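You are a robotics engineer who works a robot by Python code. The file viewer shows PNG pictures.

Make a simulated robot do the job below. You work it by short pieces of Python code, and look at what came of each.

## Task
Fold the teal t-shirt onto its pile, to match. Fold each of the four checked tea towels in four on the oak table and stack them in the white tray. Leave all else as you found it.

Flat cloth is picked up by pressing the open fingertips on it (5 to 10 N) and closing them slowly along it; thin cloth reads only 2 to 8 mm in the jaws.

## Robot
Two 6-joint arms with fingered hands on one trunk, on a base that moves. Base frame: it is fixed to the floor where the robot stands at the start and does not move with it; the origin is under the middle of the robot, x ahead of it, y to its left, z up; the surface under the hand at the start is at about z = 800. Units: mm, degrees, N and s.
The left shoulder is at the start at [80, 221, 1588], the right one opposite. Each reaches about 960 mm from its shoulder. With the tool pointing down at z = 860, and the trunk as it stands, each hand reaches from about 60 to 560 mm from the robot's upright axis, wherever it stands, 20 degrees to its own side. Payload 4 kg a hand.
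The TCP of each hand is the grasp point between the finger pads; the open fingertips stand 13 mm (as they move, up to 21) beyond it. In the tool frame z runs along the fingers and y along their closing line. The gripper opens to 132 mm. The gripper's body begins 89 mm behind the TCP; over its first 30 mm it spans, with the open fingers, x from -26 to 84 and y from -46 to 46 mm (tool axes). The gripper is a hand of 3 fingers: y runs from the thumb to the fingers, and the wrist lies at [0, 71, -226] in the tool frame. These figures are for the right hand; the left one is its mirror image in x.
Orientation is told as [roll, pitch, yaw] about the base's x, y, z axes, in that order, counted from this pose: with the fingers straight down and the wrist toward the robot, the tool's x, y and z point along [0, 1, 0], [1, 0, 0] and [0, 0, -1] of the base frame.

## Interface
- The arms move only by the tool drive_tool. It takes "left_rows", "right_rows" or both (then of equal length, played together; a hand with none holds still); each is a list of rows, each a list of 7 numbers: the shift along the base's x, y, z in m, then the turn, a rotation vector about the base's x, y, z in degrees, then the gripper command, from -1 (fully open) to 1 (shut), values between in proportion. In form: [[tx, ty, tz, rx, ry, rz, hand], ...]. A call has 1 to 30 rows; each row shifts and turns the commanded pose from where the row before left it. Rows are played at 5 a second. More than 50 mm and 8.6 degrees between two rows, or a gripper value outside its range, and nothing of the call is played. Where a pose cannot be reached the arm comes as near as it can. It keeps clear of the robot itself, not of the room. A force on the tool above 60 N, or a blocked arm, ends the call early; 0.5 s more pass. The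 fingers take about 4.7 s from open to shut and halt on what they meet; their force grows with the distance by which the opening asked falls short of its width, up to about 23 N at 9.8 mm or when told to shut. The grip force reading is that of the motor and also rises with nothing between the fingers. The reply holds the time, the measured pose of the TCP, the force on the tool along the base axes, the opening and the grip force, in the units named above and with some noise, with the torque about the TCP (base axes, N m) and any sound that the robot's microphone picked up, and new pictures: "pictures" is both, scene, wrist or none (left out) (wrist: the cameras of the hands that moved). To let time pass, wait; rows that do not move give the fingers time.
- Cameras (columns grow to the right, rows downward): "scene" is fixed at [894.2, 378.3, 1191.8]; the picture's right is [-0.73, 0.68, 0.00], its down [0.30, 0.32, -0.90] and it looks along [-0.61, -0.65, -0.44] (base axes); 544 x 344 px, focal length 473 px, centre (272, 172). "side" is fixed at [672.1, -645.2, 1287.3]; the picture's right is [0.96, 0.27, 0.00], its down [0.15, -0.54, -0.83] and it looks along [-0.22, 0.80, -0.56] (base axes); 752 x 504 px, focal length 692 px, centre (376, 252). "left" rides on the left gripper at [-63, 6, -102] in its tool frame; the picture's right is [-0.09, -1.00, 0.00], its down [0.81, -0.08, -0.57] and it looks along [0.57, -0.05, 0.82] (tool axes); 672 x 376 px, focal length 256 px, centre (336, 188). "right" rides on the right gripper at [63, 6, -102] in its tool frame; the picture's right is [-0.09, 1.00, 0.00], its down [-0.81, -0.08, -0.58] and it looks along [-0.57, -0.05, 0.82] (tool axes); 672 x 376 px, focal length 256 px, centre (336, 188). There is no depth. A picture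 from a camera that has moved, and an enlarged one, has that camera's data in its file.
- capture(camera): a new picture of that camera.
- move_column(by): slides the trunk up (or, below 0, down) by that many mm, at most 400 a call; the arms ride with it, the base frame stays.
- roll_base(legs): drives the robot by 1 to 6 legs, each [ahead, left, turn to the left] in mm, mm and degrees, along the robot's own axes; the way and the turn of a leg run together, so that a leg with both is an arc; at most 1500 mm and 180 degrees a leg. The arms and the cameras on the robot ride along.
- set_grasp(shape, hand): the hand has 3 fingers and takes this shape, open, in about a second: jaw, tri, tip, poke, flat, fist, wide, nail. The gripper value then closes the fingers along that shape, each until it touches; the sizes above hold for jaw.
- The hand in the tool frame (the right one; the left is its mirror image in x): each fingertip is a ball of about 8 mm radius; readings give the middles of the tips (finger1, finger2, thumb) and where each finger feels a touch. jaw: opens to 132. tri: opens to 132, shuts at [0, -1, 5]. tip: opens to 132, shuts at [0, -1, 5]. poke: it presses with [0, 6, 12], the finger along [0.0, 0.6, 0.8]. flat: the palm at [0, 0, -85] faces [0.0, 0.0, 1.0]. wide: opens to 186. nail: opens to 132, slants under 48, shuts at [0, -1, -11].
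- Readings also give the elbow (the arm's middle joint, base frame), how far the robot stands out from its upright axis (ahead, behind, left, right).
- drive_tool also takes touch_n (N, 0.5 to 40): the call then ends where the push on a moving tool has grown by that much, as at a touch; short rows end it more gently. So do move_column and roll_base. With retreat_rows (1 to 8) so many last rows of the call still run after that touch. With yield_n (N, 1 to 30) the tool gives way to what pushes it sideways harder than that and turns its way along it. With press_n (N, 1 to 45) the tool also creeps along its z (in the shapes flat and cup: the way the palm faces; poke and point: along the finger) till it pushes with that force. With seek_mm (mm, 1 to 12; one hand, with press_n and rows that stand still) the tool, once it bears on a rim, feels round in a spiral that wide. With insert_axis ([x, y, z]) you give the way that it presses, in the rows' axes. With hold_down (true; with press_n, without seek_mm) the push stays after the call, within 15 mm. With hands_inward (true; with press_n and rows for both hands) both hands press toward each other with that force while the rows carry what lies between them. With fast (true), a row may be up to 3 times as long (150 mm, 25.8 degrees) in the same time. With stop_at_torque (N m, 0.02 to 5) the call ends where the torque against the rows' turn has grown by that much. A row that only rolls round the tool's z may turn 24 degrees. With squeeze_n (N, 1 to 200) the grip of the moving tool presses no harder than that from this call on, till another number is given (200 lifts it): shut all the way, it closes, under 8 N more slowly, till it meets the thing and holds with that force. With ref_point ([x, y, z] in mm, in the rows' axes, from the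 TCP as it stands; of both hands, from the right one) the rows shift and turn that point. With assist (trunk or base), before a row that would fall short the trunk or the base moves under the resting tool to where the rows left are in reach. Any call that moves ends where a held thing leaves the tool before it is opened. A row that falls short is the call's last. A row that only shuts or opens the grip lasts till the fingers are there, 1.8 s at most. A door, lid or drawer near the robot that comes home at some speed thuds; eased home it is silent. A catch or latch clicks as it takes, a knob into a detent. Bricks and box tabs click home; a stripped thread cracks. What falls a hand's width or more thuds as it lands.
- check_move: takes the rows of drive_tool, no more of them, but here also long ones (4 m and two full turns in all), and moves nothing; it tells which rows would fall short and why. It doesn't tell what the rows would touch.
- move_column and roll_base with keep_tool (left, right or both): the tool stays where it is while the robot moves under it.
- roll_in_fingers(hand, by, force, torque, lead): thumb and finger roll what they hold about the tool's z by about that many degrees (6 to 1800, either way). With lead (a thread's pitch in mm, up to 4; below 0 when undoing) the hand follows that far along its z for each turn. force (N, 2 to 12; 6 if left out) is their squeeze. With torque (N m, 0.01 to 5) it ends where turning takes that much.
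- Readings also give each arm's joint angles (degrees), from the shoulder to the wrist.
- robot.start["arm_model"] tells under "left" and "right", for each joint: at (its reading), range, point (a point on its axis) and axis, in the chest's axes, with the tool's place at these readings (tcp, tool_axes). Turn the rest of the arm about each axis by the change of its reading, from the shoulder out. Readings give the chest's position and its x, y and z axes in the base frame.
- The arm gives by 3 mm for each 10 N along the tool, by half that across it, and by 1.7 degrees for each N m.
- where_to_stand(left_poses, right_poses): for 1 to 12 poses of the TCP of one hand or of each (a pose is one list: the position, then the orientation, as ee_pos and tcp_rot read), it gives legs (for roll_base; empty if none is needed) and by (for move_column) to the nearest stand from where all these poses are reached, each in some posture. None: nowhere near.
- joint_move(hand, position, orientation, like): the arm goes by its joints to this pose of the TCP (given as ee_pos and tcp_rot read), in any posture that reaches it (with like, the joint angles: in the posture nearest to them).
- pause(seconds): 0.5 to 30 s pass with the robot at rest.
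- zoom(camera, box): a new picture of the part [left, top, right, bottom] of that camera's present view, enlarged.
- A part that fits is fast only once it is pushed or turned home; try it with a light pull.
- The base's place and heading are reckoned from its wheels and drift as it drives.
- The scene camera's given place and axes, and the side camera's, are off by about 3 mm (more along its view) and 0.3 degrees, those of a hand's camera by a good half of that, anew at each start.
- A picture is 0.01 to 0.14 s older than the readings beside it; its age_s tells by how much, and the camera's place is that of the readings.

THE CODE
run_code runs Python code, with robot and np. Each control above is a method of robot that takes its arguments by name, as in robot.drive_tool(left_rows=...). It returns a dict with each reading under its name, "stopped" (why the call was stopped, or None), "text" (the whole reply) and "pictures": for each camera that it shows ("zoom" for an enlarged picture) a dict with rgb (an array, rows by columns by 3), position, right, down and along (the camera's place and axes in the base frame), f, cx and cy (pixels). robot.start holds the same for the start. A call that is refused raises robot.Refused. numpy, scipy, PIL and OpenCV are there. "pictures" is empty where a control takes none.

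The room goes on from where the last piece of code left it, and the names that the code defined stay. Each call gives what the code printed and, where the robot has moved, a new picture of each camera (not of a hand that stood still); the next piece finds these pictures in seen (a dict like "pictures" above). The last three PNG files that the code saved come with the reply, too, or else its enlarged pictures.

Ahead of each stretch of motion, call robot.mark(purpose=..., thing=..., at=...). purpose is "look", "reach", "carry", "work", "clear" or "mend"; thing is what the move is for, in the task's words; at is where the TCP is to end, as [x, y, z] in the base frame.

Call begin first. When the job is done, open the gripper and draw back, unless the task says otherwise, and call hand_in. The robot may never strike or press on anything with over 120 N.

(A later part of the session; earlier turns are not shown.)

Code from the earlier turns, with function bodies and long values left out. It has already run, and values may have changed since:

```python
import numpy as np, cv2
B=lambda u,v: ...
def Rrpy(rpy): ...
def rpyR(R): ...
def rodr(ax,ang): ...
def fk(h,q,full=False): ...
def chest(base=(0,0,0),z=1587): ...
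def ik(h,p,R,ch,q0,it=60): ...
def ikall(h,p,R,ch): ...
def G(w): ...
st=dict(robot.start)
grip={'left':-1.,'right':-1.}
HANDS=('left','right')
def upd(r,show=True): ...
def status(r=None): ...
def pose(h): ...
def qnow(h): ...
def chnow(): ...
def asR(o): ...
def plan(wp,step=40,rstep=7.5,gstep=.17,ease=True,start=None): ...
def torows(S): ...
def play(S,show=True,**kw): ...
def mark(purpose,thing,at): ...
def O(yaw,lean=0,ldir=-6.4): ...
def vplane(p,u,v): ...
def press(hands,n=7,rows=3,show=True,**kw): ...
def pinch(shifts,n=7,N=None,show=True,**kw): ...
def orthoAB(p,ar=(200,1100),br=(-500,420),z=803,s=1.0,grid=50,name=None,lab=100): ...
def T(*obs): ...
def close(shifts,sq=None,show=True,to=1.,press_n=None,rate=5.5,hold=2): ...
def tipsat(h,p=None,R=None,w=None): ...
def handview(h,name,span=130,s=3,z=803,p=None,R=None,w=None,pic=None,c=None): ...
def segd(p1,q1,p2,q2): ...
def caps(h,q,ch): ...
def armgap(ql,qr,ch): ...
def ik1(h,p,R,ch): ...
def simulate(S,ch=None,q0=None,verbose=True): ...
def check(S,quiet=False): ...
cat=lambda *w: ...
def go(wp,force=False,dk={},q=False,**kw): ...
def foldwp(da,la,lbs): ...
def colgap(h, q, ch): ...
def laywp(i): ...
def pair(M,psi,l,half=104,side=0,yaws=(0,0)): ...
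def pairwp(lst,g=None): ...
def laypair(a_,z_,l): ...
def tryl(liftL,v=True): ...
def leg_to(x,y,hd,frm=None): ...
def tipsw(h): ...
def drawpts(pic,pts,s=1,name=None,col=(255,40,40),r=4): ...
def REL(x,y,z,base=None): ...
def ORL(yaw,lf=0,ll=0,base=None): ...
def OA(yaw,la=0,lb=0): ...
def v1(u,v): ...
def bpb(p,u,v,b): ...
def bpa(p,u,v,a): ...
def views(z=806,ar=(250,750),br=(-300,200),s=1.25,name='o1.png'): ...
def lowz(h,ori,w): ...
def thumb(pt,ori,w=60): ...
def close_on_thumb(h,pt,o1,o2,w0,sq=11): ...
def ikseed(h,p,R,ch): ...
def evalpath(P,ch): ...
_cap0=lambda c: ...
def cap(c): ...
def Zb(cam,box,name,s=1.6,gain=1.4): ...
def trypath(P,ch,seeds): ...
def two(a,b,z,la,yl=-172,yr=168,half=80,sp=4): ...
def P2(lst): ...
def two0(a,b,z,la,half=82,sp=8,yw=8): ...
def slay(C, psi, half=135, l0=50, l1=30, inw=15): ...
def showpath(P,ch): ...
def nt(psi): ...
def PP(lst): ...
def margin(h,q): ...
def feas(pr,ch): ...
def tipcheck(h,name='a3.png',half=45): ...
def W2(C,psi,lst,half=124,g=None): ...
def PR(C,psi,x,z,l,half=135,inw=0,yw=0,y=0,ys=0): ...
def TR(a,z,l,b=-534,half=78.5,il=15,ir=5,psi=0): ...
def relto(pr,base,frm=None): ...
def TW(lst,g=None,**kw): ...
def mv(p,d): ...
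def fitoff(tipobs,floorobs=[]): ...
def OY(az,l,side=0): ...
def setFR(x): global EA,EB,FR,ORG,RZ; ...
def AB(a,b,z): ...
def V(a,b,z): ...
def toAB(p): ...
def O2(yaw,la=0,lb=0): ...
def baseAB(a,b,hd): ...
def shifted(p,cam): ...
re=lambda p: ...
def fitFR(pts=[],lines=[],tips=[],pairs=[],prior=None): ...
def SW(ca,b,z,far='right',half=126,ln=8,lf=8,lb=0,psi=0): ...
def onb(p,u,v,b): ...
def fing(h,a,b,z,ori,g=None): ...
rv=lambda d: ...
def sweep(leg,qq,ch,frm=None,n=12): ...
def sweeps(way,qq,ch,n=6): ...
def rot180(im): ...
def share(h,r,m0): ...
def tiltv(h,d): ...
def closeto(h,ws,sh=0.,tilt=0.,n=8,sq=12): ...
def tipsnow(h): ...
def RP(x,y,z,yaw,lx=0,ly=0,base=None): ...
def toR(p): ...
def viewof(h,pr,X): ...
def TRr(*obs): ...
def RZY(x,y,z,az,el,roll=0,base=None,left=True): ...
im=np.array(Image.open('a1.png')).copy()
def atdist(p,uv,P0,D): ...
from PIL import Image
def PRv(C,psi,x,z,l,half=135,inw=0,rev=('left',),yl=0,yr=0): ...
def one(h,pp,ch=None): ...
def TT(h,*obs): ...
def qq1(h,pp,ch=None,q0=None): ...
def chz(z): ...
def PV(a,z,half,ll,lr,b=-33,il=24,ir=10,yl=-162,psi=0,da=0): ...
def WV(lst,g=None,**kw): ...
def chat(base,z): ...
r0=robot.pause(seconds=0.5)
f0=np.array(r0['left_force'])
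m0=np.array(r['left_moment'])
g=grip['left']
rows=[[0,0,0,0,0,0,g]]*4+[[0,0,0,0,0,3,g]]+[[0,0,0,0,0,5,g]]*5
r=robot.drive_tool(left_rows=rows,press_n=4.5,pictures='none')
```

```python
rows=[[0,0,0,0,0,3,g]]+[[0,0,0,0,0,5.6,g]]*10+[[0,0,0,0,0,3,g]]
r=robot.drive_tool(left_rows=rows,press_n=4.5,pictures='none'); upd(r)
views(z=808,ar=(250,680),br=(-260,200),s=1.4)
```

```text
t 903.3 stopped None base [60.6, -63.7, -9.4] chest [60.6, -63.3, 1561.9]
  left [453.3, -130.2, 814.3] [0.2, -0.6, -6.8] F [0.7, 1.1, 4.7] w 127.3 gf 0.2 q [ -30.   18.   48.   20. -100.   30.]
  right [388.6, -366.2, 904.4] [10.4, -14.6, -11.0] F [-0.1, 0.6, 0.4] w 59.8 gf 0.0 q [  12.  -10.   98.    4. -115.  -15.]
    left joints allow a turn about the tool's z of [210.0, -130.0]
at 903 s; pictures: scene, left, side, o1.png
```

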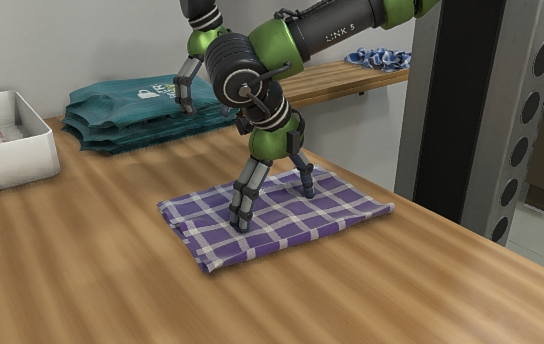

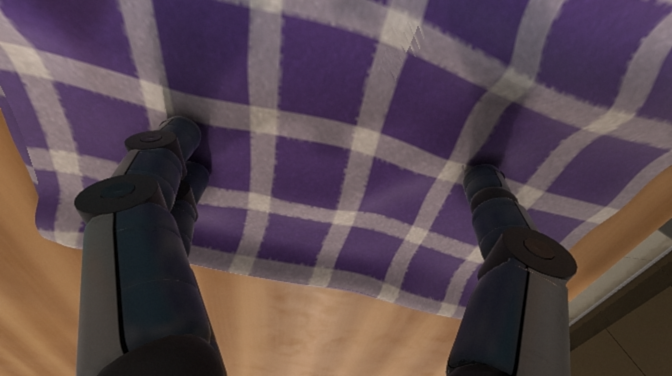

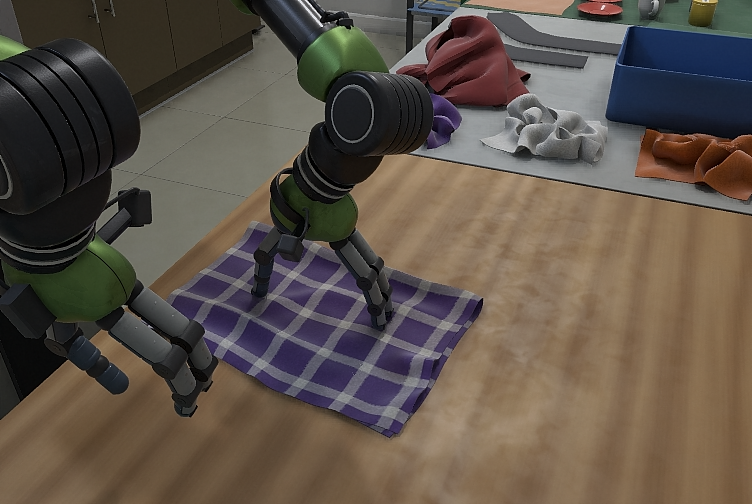

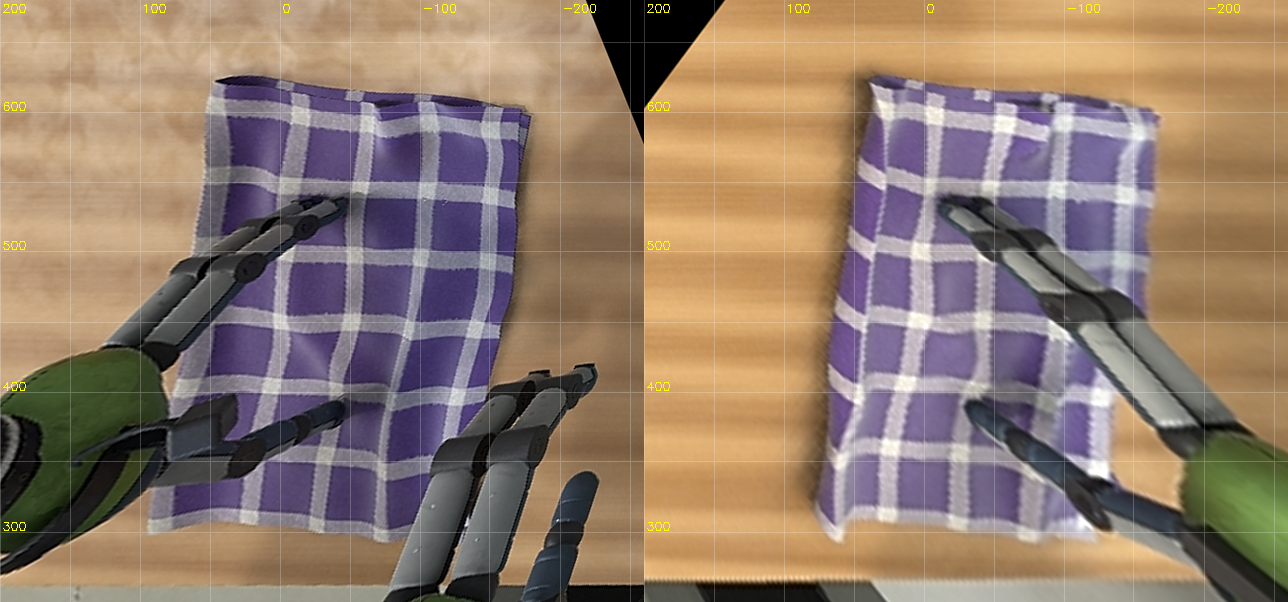

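```python
C=np.array([451.3,-45.]); psi=-3.5
P1=PR(C,psi,0,838,2.2,half=77,inw=10); P2=PR(C,psi,0,821,2.2,half=77,inw=10)
mark('reach','purple tea towel, middle line',P2['right'][0])
wp={'left':[(AB(455,-25,842),None,G(122)),(AB(456,10,850),P1['left'][1],G(85)),P1['left']+(G(60),),P2['left']+(G(60),)],
    'right':[(AB(432,-262,902),None,None),(AB(440,-190,875),OA(-2,7,10),None),P1['right']+(G(60),),P2['right']+(G(60),)]}
r=go(wp,step=24,rstep=5,gstep=.14,dk=dict(pictures='none'))
r0=robot.pause(seconds=0.5); M0={h:np.array(r0[h+'_moment']) for h in HANDS}; print(M0,r0['left_force'],r0['right_force'])
im=np.hstack([handview('left',None,span=110,s=3,z=807),handview('right',None,span=110,s=3,z=807)]); Image.fromarray(im).save('a1.png')
```

```text
left n 11 maxerr 0.1@7 qmin [ -30.    8.   47.   17. -110.   10.] qmax [ -18.   18.   68.   20. -100.   31.] dq 6 elbow z 1196
right n 11 maxerr 2.0@4 qmin [ -13.  -10.   66.    4. -115.  -15.] qmax [  12.    5.   98.   19. -106.   13.] dq 5 elbow z 1185
  arm gap 12@11
t 906.1 stopped None base [60.6, -63.7, -9.4] chest [61.4, -62.8, 1561.9]
  left [463.7, -67.8, 819.6] [-10.3, -2.5, -12.4] F [-0.2, -0.8, 0.6] w 56.9 gf 0.0 q [ -18.    8.   62.   17. -105.   10.]
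  right [429.6, -217.5, 821.5] [10.0, -2.5, -13.1] F [0.6, -0.2, 0.6] w 59.8 gf 0.2 q [ -13.    4.   68.   18. -106.   12.]
    left joints allow a turn about the tool's z of [180.0, -150.0]
    right joints allow a turn about the tool's z of [150.0, -180.0]
{'left': array([ 0.1, -0.1,  0. ]), 'right': array([-0.,  0.,  0.])} [-0.4, -0.7, 1.4] [0.0, 0.2, 0.6]
Traceback (most recent call last):
  File "code394", line 8, in <module>
    im=np.hstack([handview('left',None,span=110,s=3,z=807),handview('right',None,span=110,s=3,z=807)]); Image.fromarray(im).save('a1.png')
ValueError: all the input array dimensions except for the concatenation axis must match exactly, but along dimension 0, the array at index 0 has size 659 and the array at index 1 has size 660
at 907 s; pictures: scene, right, left, side
```

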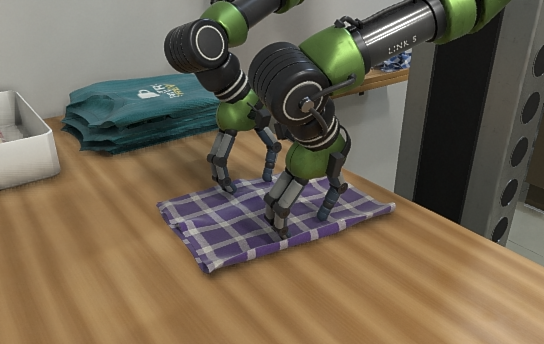

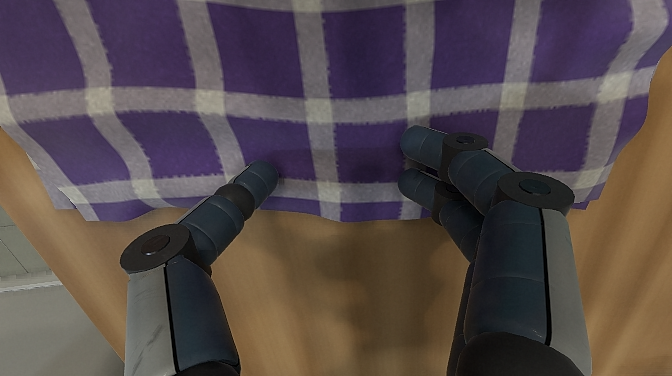

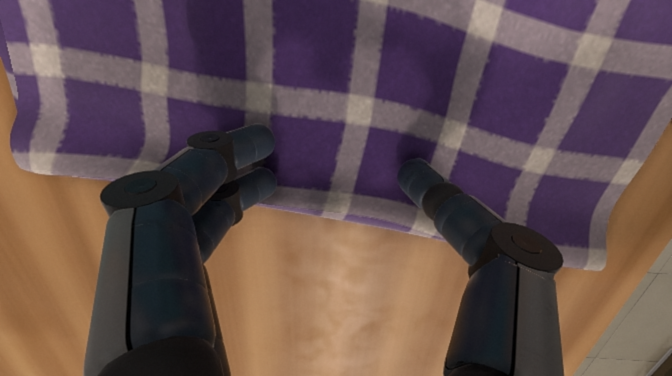

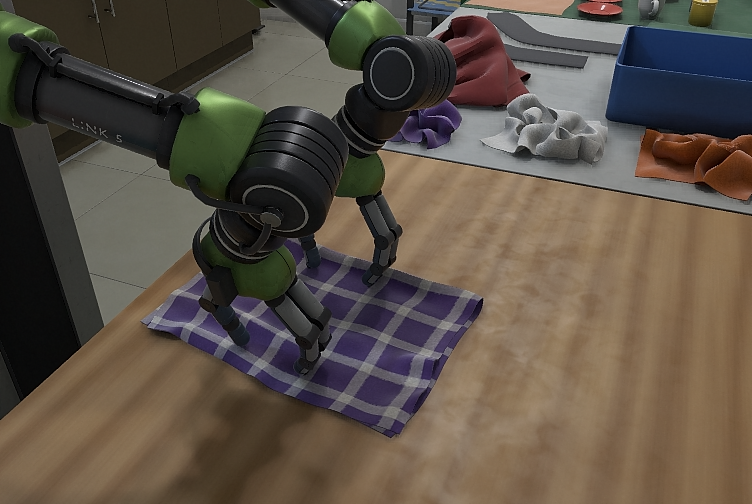

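```python
mark('work','purple tea towel, second fold',P2['right'][0]-[0,0,6])
r=press(['left','right'],n=8.5,rows=7,pictures='none')
for h in HANDS: print(h,share(h,r,M0[h]),r[h+'_moment'],M0[h],r.get(h+'_touch'),st[h+'_fingertips'])
```

```text
t 908.6 stopped None base [60.6, -63.7, -9.4] chest [60.1, -62.6, 1562.0]
  left [464.6, -68.8, 817.3] [-10.3, -2.1, -12.6] F [0.2, 1.7, 8.6] w 59.8 gf 0.2 q [ -18.    9.   60.   17. -104.   10.]
  right [429.3, -216.7, 817.3] [9.9, -2.2, -13.0] F [-1.0, -2.4, 8.2] w 59.8 gf 0.1 q [ -13.    5.   66.   18. -105.   12.]
    left_mean force [-0.29, 0.82, 5.91]
    right_mean force [-0.4, -1.62, 5.52]
    right_touch [None, None, [-6.0, -42.9, 14.3]]
    left joints allow a turn about the tool's z of [180.0, -150.0]
    right joints allow a turn about the tool's z of [150.0, -180.0]
left -0.74 [0.05, 0.18, -0.05] [ 0.1 -0.1  0. ] None [[-12.3, 37.7, 5.2], [12.0, 38.5, 4.9], [0.5, -39.1, 3.6]]
right -0.71 [0.09, 0.24, 0.07] [-0.  0.  0.] [None, None, [-6.0, -42.9, 14.3]] [[12.2, 37.3, 4.7], [-12.0, 37.9, 4.9], [0.2, -38.2, 4.1]]
at 909 s; pictures: scene, right, side
```

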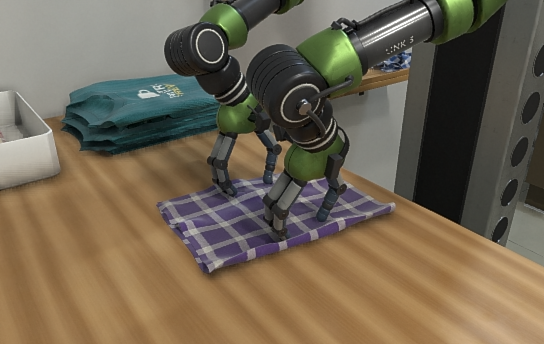

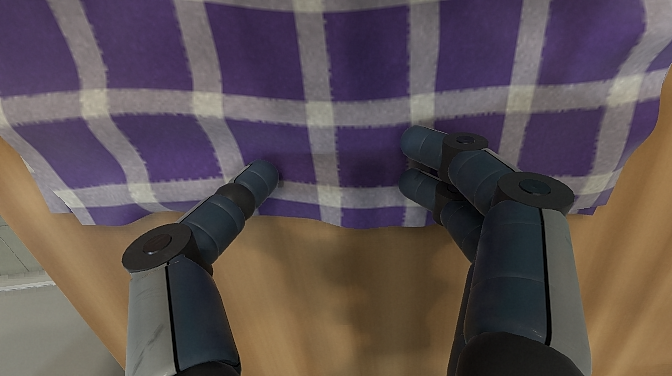

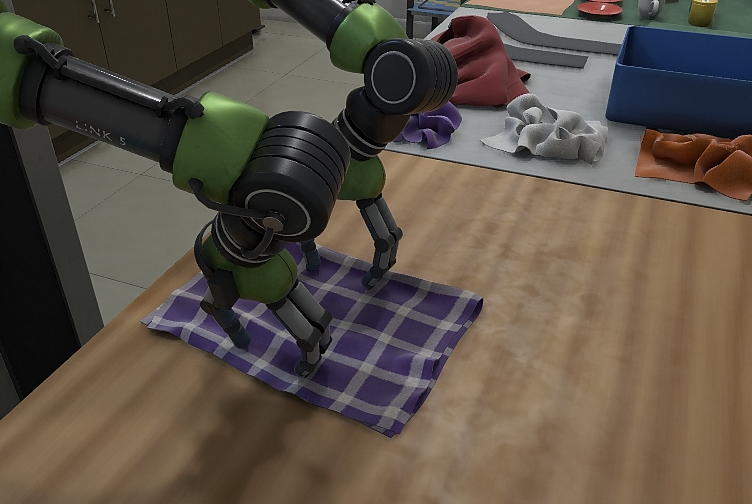

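```python
def both_close(ws,tilt=0.,n=8.5,sq=12):
    rows={}
    for h in HANDS:
        R=pose(h)[1]; y=R[:,1].copy(); y[2]=0; y/=np.linalg.norm(y); ax=np.cross([0,0,1.],y)  # + about ax tips the fingers' side down
        t=tilt[h] if isinstance(tilt,dict) else tilt
        rr=[]
        if t: rr.append([0,0,0]+list(map(float,ax*t))+[grip[h]])
        elif isinstance(tilt,dict): rr.append([0,0,0,0,0,0,grip[h]])
        rr+=[[0,0,0,0,0,0,G(w)] for w in ws]+[[0,0,0,0,0,0,G(ws[-1])]]
        rows[h+'_rows']=rr
    r=robot.drive_tool(**rows,press_n=n,squeeze_n=sq); upd(r)
    for h in HANDS: grip[h]=G(ws[-1]); print(h,share(h,r,M0[h]),r[h+'_moment'],r.get(h+'_touch'))
    return r
r=both_close([56,51,46,41],tilt=0.6)
```

```text
t 912.1 stopped None base [60.6, -63.7, -9.4] chest [60.5, -62.6, 1562.0]
  left [465.7, -69.4, 815.4] [-10.2, -2.3, -12.7] F [1.2, -0.2, 7.5] w 32.9 gf 0.4 q [ -18.   10.   60.   17. -104.   10.]
  right [432.0, -216.5, 816.4] [9.8, -2.3, -12.9] F [1.4, -0.6, 7.3] w 31.0 gf 1.0 q [ -13.    5.   65.   18. -105.   12.]
    left_mean force [0.48, 0.02, 7.25]
    left_touch [None, [15.2, 22.9, 14.1], None]
    right_mean force [1.05, -0.73, 7.51]
    left joints allow a turn about the tool's z of [180.0, -150.0]
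    right joints allow a turn about the tool's z of [150.0, -180.0]
left 0.53 [0.09, -0.18, 0.03] [None, [15.2, 22.9, 14.1], None]
right 0.8 [-0.1, -0.09, 0.01] None
at 912 s; pictures: scene, right, left, side
```

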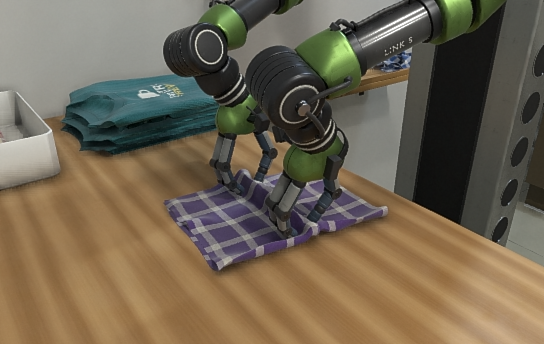

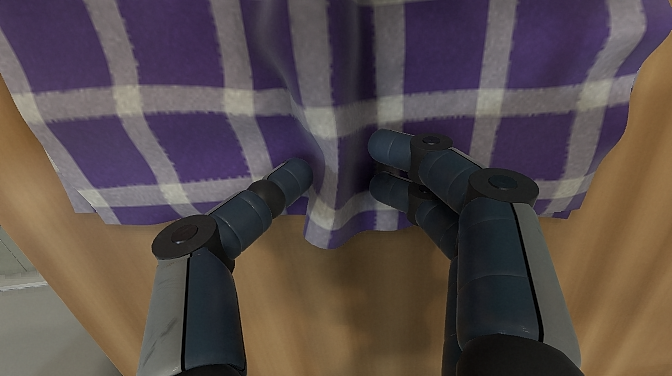

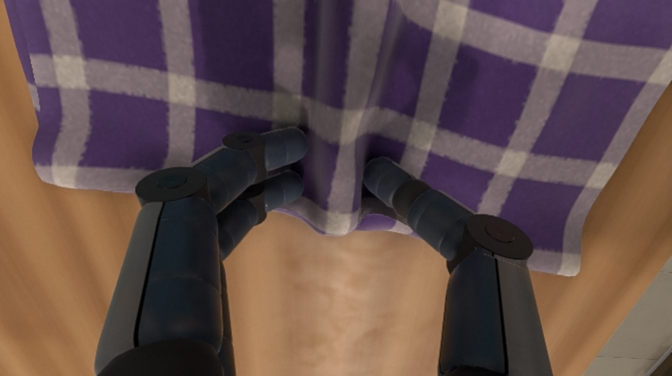

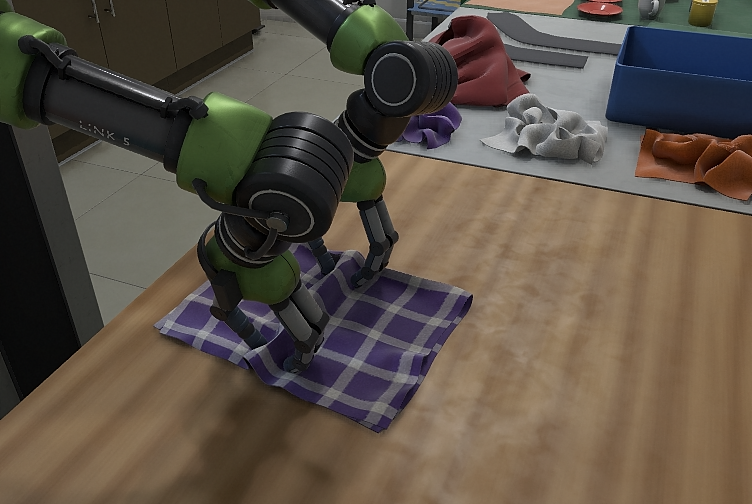

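```python
rows={h+'_rows':[[0,0,0]+tiltv(h,-0.5)+[G(32)]]+[[0,0,0,0,0,0,G(w)] for w in (26,20,14,8,3)]+[[0,0,0,0,0,0,1.]]*3 for h in HANDS}
r=robot.drive_tool(**rows,press_n=8,squeeze_n=12); upd(r)
for h in HANDS: grip[h]=1.; print(st[h+'_fingertips'])
print(r['stopped'])
```

```text
t 915.2 stopped None base [60.6, -63.7, -9.4] chest [60.3, -62.6, 1562.0]
  left [466.1, -69.9, 814.3] [-10.1, -2.6, -12.7] F [0.6, -1.5, 9.3] w 12.4 gf 12.4 q [ -18.   10.   60.   17. -104.   10.]
  right [431.8, -215.7, 815.3] [9.8, -2.6, -12.9] F [1.1, 1.2, 8.9] w 11.5 gf 12.1 q [ -14.    5.   65.   18. -104.   12.]
    left_mean force [0.6, -0.34, 7.29]
    right_mean force [1.33, -0.46, 7.26]
    left joints allow a turn about the tool's z of [180.0, -150.0]
    right joints allow a turn about the tool's z of [150.0, -180.0]
[[-12.1, 8.9, 3.2], [12.0, 12.4, 2.6], [0.1, -8.3, 1.3]]
[[11.5, 9.8, 3.2], [-11.9, 11.6, 3.3], [0.1, -7.3, 1.3]]
None
at 915 s; pictures: scene, right, left, side
```

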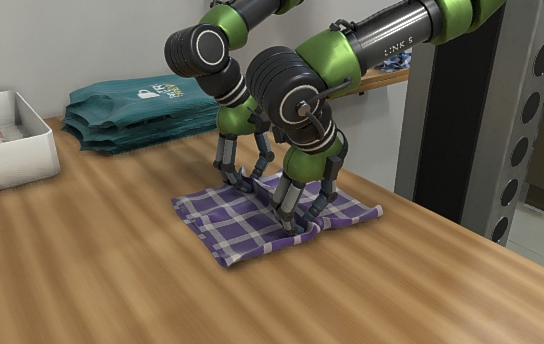

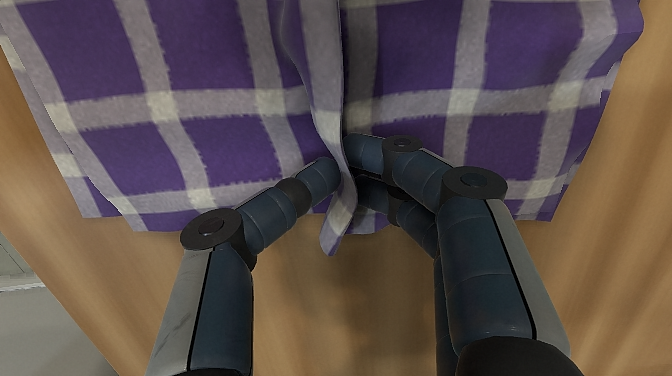

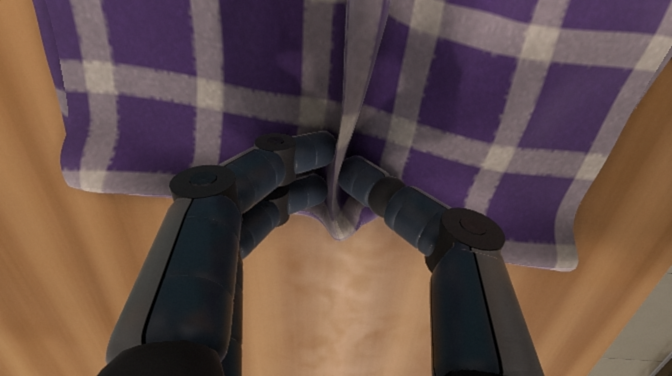

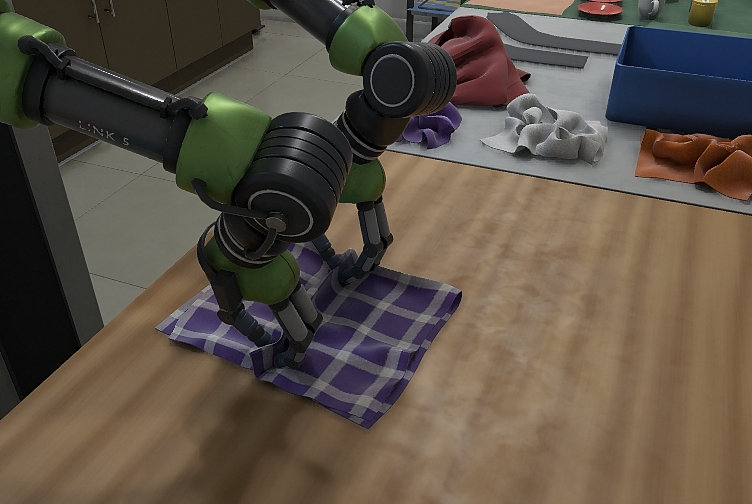

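```python
mark('work','purple tea towel, second fold',PR(C,psi,28,985,30,half=77,inw=10)['right'][0])
upd(robot.move_column(by=25),False)
Cn=(toAB(pose('left')[0])+toAB(pose('right')[0]))[:2]/2; print(Cn,np.linalg.norm(pose('left')[0]-pose('right')[0]))
r=go(W2(Cn,psi,[(2,885,10,10)],half=75.5),step=18,rstep=4,q=True)
zs=Zb('side',[130,200,480,440],'a1.png',s=1.4,gain=1.4)
```

```text
[452.  -44.8] 150.3194265555853
t 917.8 stopped None base [60.6, -63.7, -9.4] chest [61.2, -62.7, 1586.5]
  left [466.1, -68.9, 884.8] [-10.1, -9.9, -11.8] F [-0.8, -1.1, 0.5] w 9.2 gf 11.9 q [ -19.    1.   79.   17. -107.   13.]
  right [432.4, -216.7, 885.6] [10.1, -9.9, -14.0] F [0.5, 0.7, -0.2] w 9.9 gf 11.9 q [ -14.   -3.   83.   18. -107.   16.]
    left joints allow a turn about the tool's z of [180.0, -150.0]
    right joints allow a turn about the tool's z of [140.0, -190.0]
at 918 s; pictures: scene, right, left, side, a1.png
```

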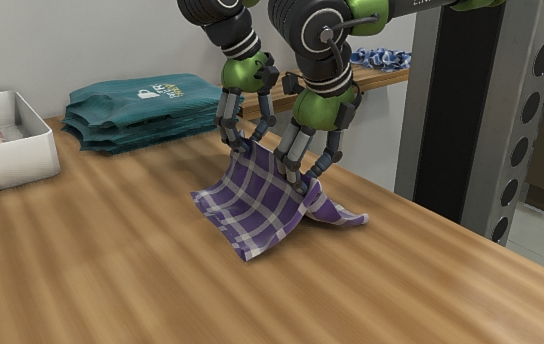

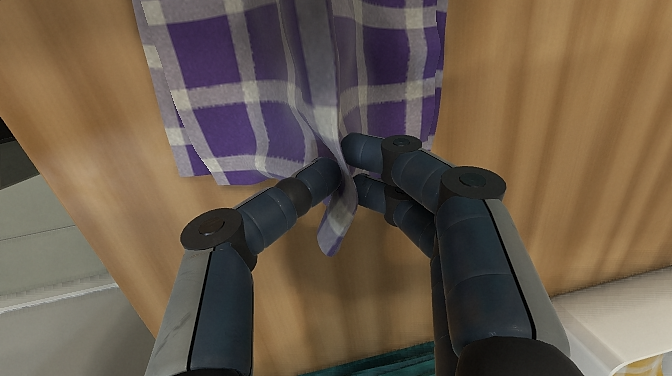

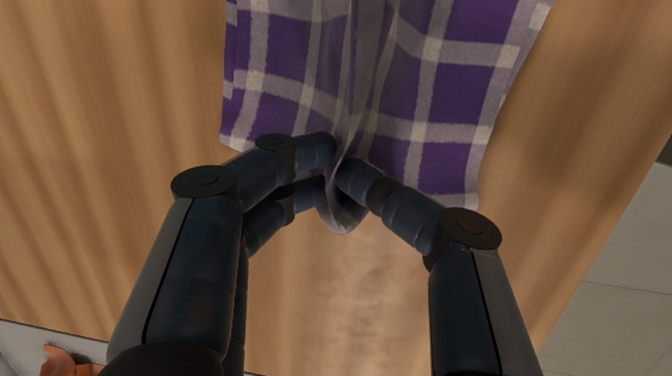

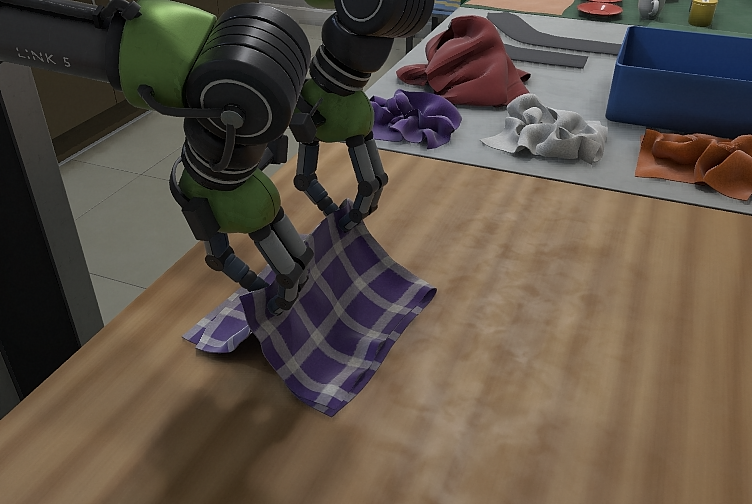

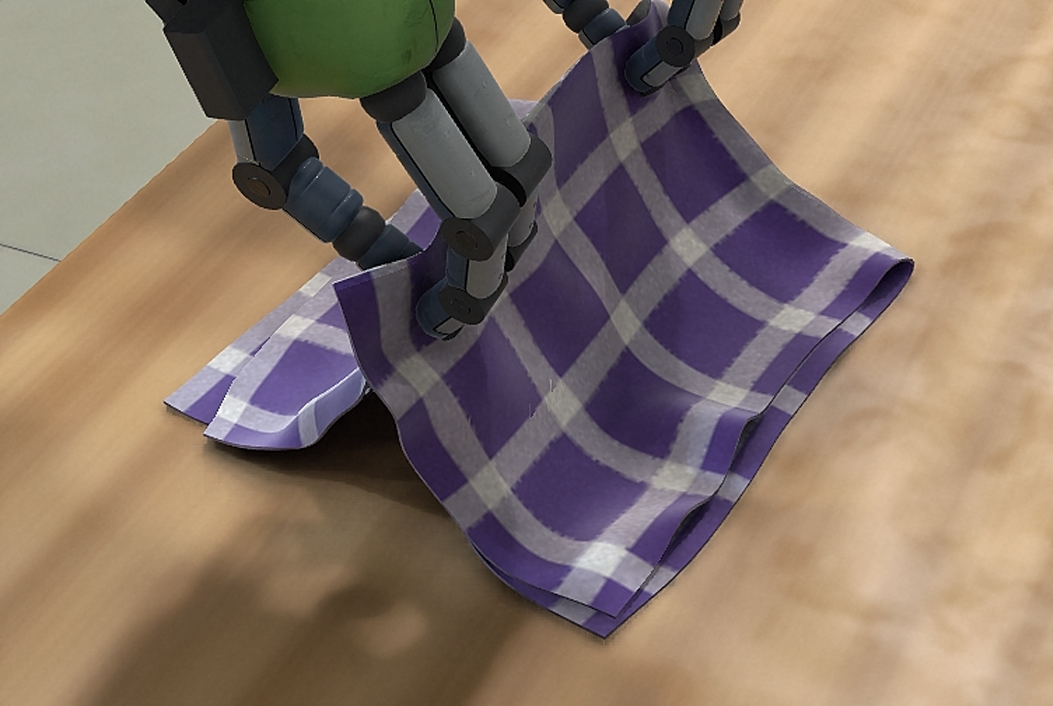

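```python
BT=baseAB(232,-285,-20)
PT=relto(TR(765,1120,50,b=-538,half=75.8),BT)
wp=W2(Cn,psi,[(6,945,21,10),(28,985,30,10)],half=75.5)
for h in HANDS: wp[h].append(PT[h]+(None,))
mark('carry','purple tea towel',TR(765,1063,50,b=-538,half=75.8)['right'][0])
r=go(wp,step=24,rstep=5)
print(leg_to(*BT))
zc=Zb('scene',[100,0,400,200],'a1.png',s=1.6,gain=1.3)
```

```text
left n 16 maxerr 0.0@0 qmin [ -35.   -9.   78.    2. -107.   13.] qmax [-19.   8. 111.  17. -95.  44.] dq 8 elbow z 1210
right n 16 maxerr 0.0@0 qmin [ -17.  -12.   83.    7. -108.  -16.] qmax [   3.    5.  114.   18. -102.   20.] dq 7 elbow z 1210
  arm gap 5@13
t 921.8 stopped None base [60.6, -63.7, -9.4] chest [61.5, -63.5, 1586.5]
  left [604.7, -202.2, 1120.4] [-20.3, -49.3, 13.6] F [-0.7, -1.5, 1.8] w 9.4 gf 12.5 q [-35.   8. 104.   2. -95.  44.]
  right [615.7, -353.1, 1120.2] [6.8, -50.0, 0.8] F [-1.1, 2.6, 0.4] w 9.7 gf 12.1 q [   3.    5.  109.    8. -105.  -16.]
    left joints allow a turn about the tool's z of [220.0, -110.0]
    right joints allow a turn about the tool's z of [190.0, -140.0]
[203.64235935937873, -232.49265039389428, -13.722277069793092]
at 922 s; pictures: scene, right, left, side, a1.png
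```

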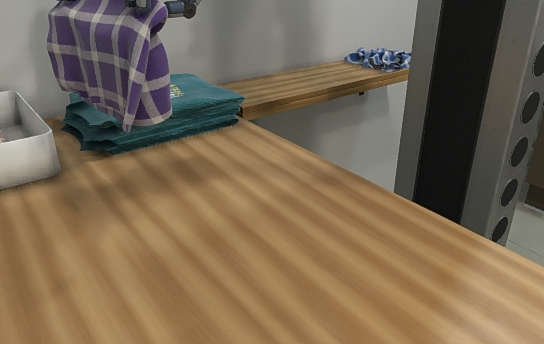

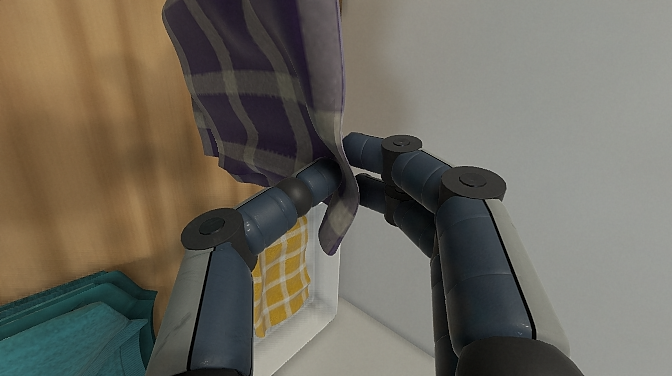

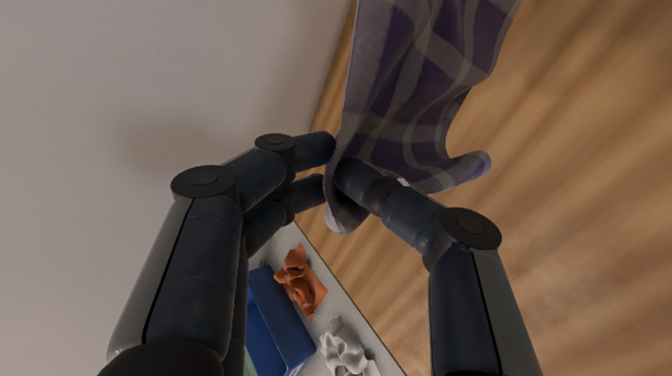

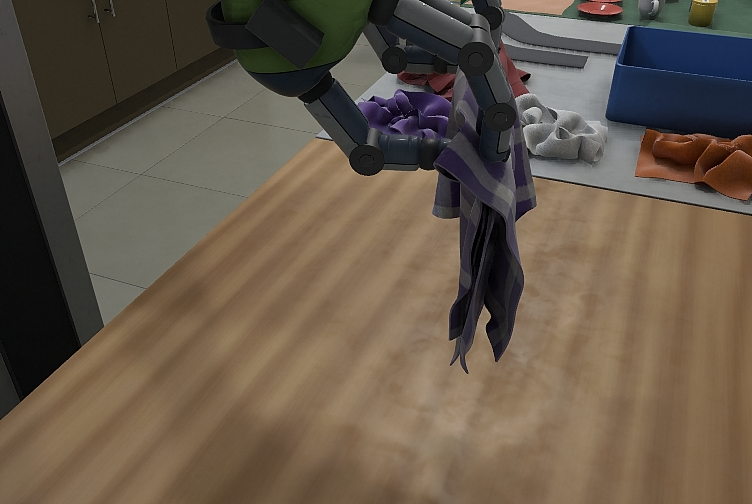

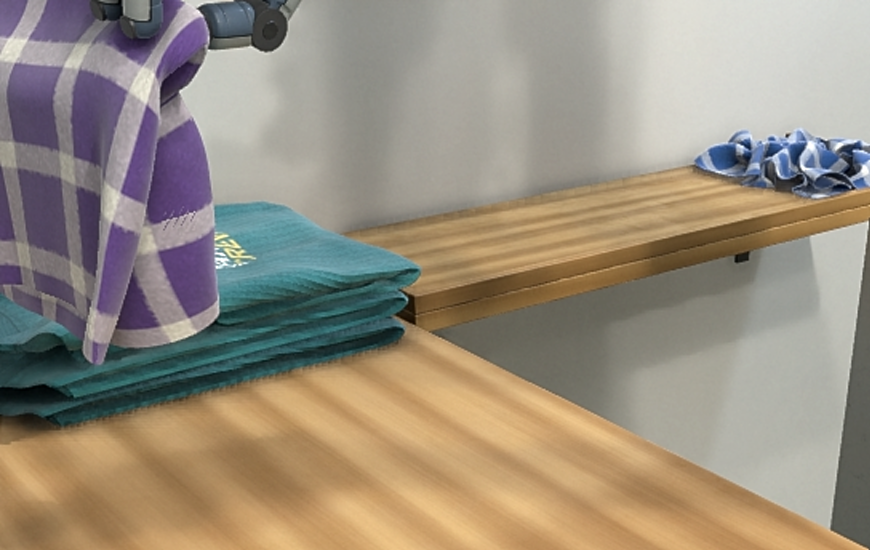

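```python
r=robot.roll_base(legs=[leg_to(*BT)]); upd(r)
r=robot.move_column(by=-56); upd(r)
print(toAB(pose('left')[0]),toAB(pose('right')[0]))
pl=cap('left'); pr_=cap('right')
Image.fromarray(np.hstack([orthoAB(pl,z=890,ar=(600,1020),br=(-760,-320),s=1.5,lab=50),orthoAB(pr_,z=890,ar=(600,1020),br=(-760,-320),s=1.5,lab=50)])).save('o1.png')
zc=Zb('scene',[0,0,150,200],'a1.png',s=1.6,gain=1.3)
```

```text
t 925.6 stopped None base [188.4, -348.9, -23.9] chest [189.7, -347.9, 1586.5]
  left [681.2, -618.7, 1121.0] [-20.6, -49.3, -0.6] F [-0.6, -2.3, 1.8] w 9.4 gf 11.6 q [-35.   8. 104.   2. -95.  44.]
  right [654.0, -767.4, 1121.1] [6.6, -50.0, -13.0] F [0.4, 2.0, 0.2] w 9.7 gf 11.9 q [   3.    5.  109.    8. -105.  -16.]
t 927.0 stopped None base [188.4, -349.2, -23.9] chest [190.5, -352.2, 1530.6]
  left [681.9, -622.2, 1064.5] [-20.4, -49.3, -0.8] F [-1.1, -0.9, 1.9] w 9.4 gf 11.9 q [-35.   8. 104.   2. -95.  44.]
  right [654.7, -770.1, 1064.4] [6.8, -49.9, -13.2] F [-0.1, 1.8, 1.2] w 9.7 gf 11.9 q [   3.    5.  109.    8. -105.  -16.]
[ 762.6 -478.8 1064.5] [ 760.2 -629.2 1064.4]
at 928 s; pictures: scene, right, left, side, o1.png, a1.png
```

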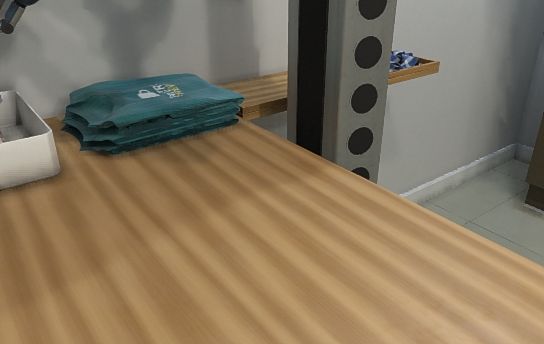

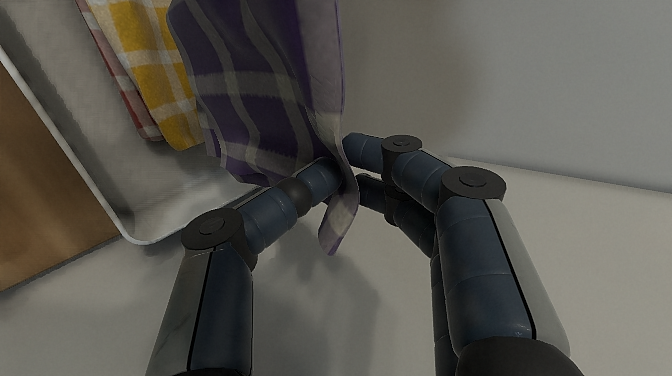

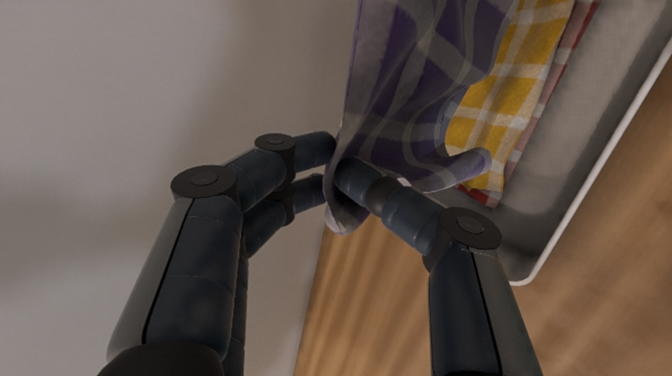

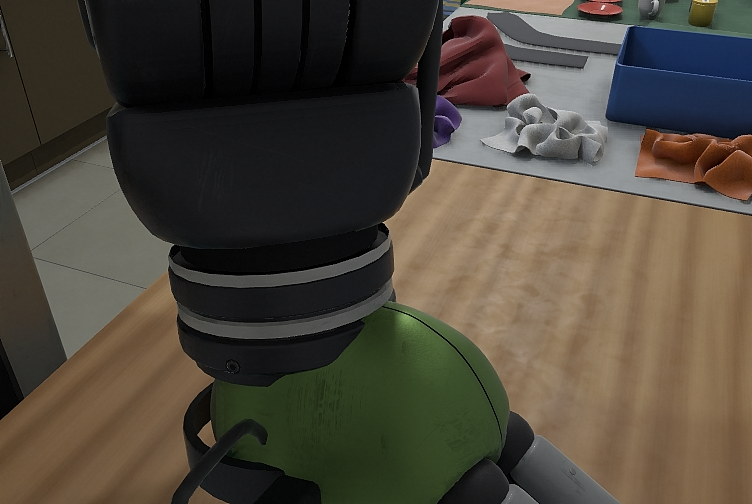

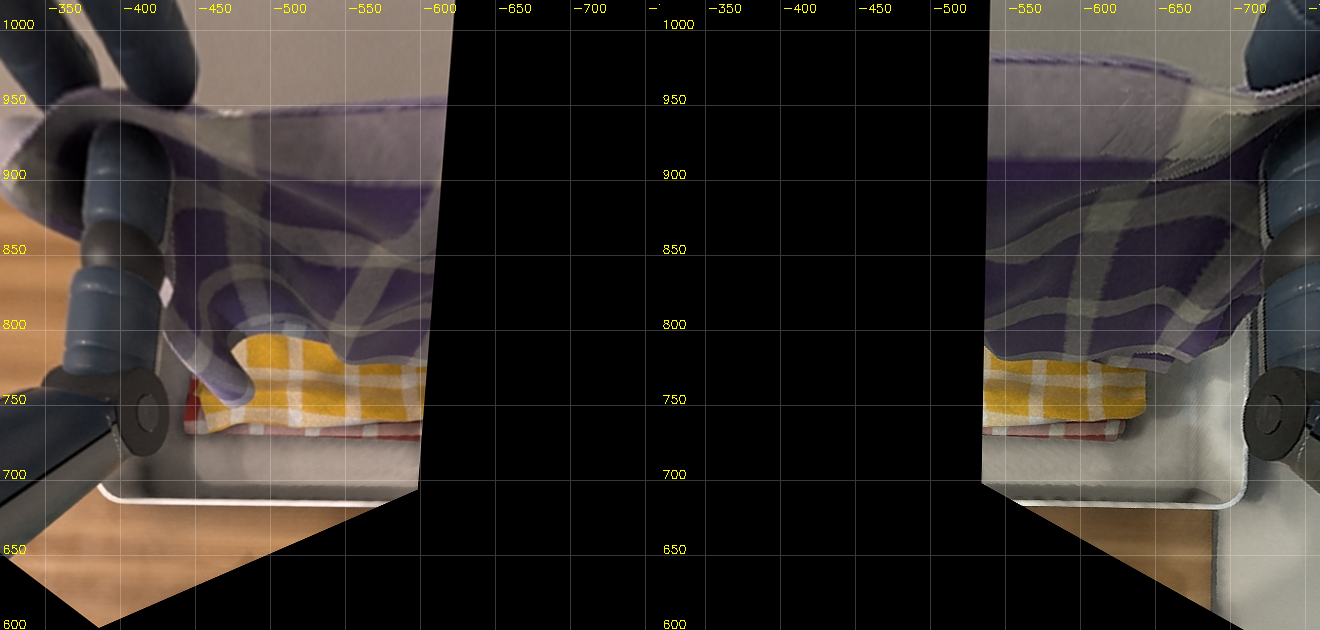

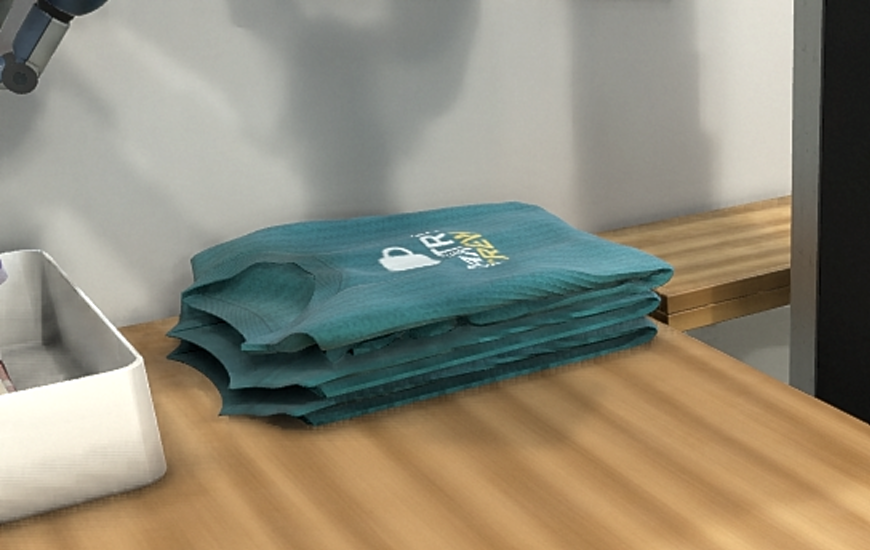

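```python
Image.fromarray(np.hstack([orthoAB(pl,z=922,ar=(660,900),br=(-700,-380),s=2.1,lab=50),orthoAB(pr_,z=922,ar=(660,900),br=(-700,-380),s=2.1,lab=50)])).save('o1.png')
Image.fromarray(np.hstack([orthoAB(pl,z=830,ar=(660,900),br=(-700,-380),s=2.1,lab=50),orthoAB(pr_,z=830,ar=(660,900),br=(-700,-380),s=2.1,lab=50)])).save('a2.png')
zl=Zb('left',[320,0,600,260],'a1.png',s=1.5,gain=1.9)
```

```text
at 928 s; pictures: o1.png, a2.png, a1.png
```

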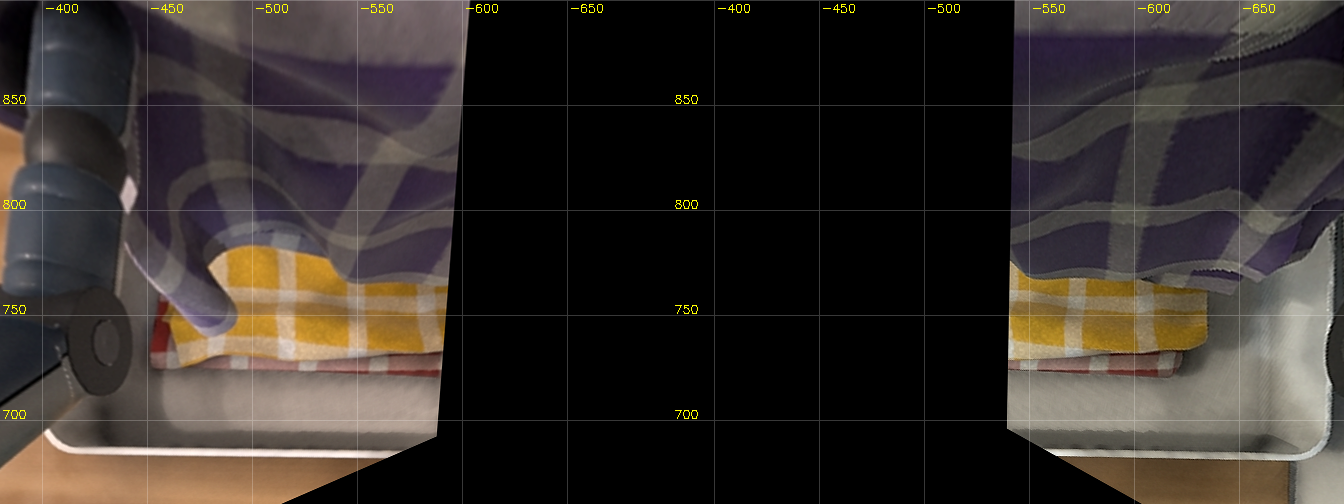

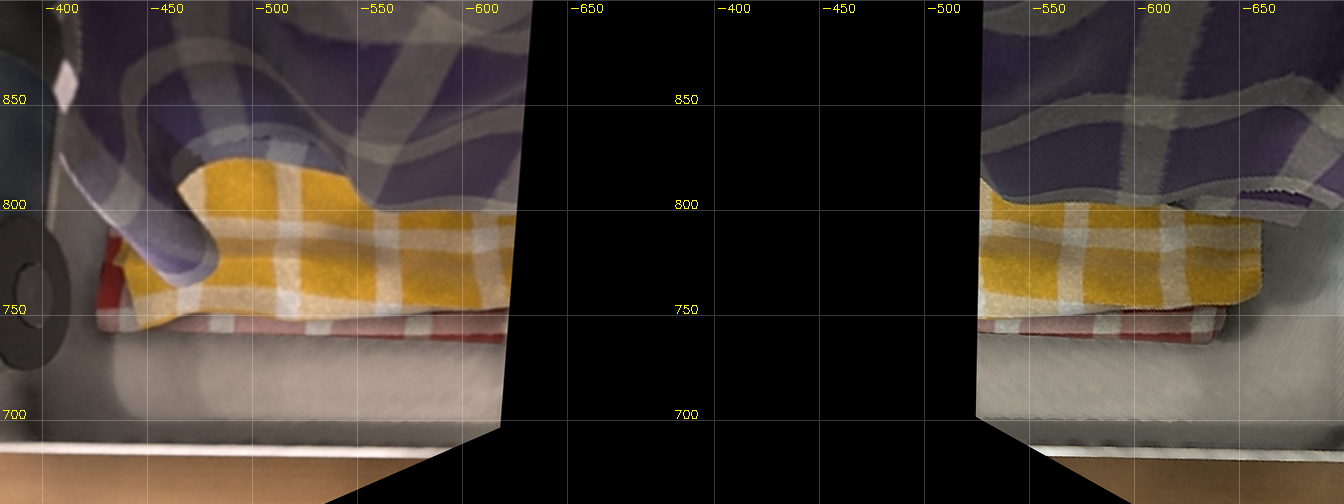

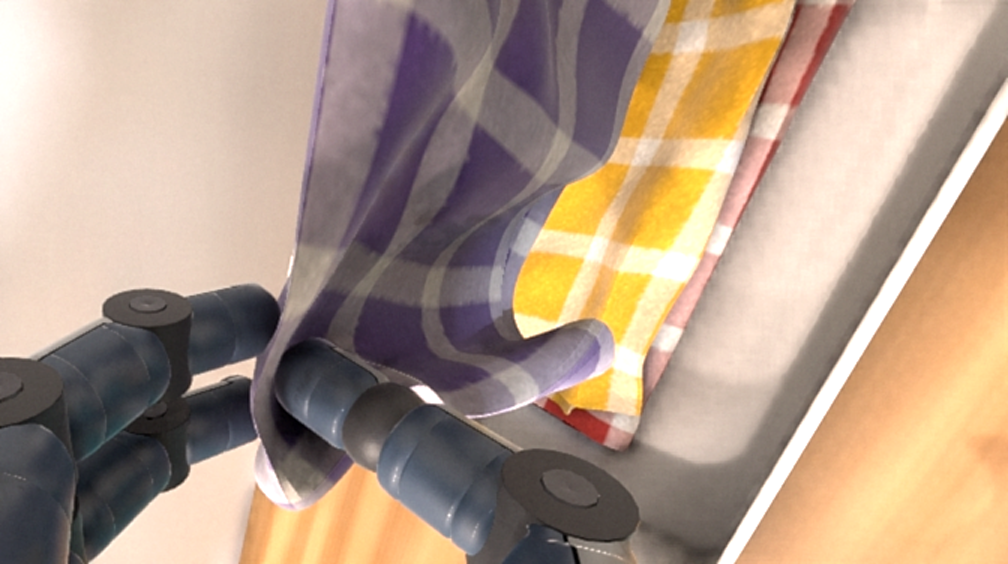

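```python
def TWb(lst,g=None,half=75.6,psi=-0.6):
    prs=[TR(a,z,l,b=b,half=half,psi=psi) for a,z,l,b in lst]
    return {h:[x[h]+(g,) for x in prs] for h in HANDS}
mark('carry','purple tea towel',TR(777,854,15,b=-546,half=75.6)['right'][0])
r=go(TWb([(815,1037,47,-535),(880,1002,46,-518),(896,984,46,-514)]),step=20,rstep=4)
pl=cap('left'); pr_=cap('right')
Image.fromarray(np.hstack([orthoAB(pl,z=835,ar=(720,980),br=(-700,-380),s=2.1,lab=50),orthoAB(pr_,z=835,ar=(720,980),br=(-700,-380),s=2.1,lab=50)])).save('o1.png')
zl=Zb('left',[320,0,600,260],'a1.png',s=1.5,gain=1.9)
```

```text
left n 10 maxerr 0.2@10 qmin [-35.   8.  75.   2. -95.  28.] qmax [-19.  20. 104.   9. -83.  44.] dq 4 elbow z 1165
right n 10 maxerr 0.1@1 qmin [  -6.    5.   69.    5. -105.  -16.] qmax [  3.  25. 108.   8. -88. -10.] dq 5 elbow z 1161
  arm gap 6@0
t 930.2 stopped None base [188.4, -349.2, -23.9] chest [192.4, -352.7, 1530.5]
  left [821.2, -604.5, 983.6] [-19.1, -45.4, -2.2] F [-1.2, -1.5, 2.1] w 9.4 gf 12.0 q [-19.  19.  76.   8. -83.  28.]
  right [794.3, -753.3, 983.1] [6.3, -46.0, -12.9] F [-0.4, 1.9, 1.2] w 9.7 gf 12.2 q [ -6.  24.  70.   5. -89. -10.]
    left joints allow a turn about the tool's z of [220.0, -130.0]
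    right joints allow a turn about the tool's z of [190.0, -160.0]
at 930 s; pictures: scene, right, left, side, o1.png, a1.png
```

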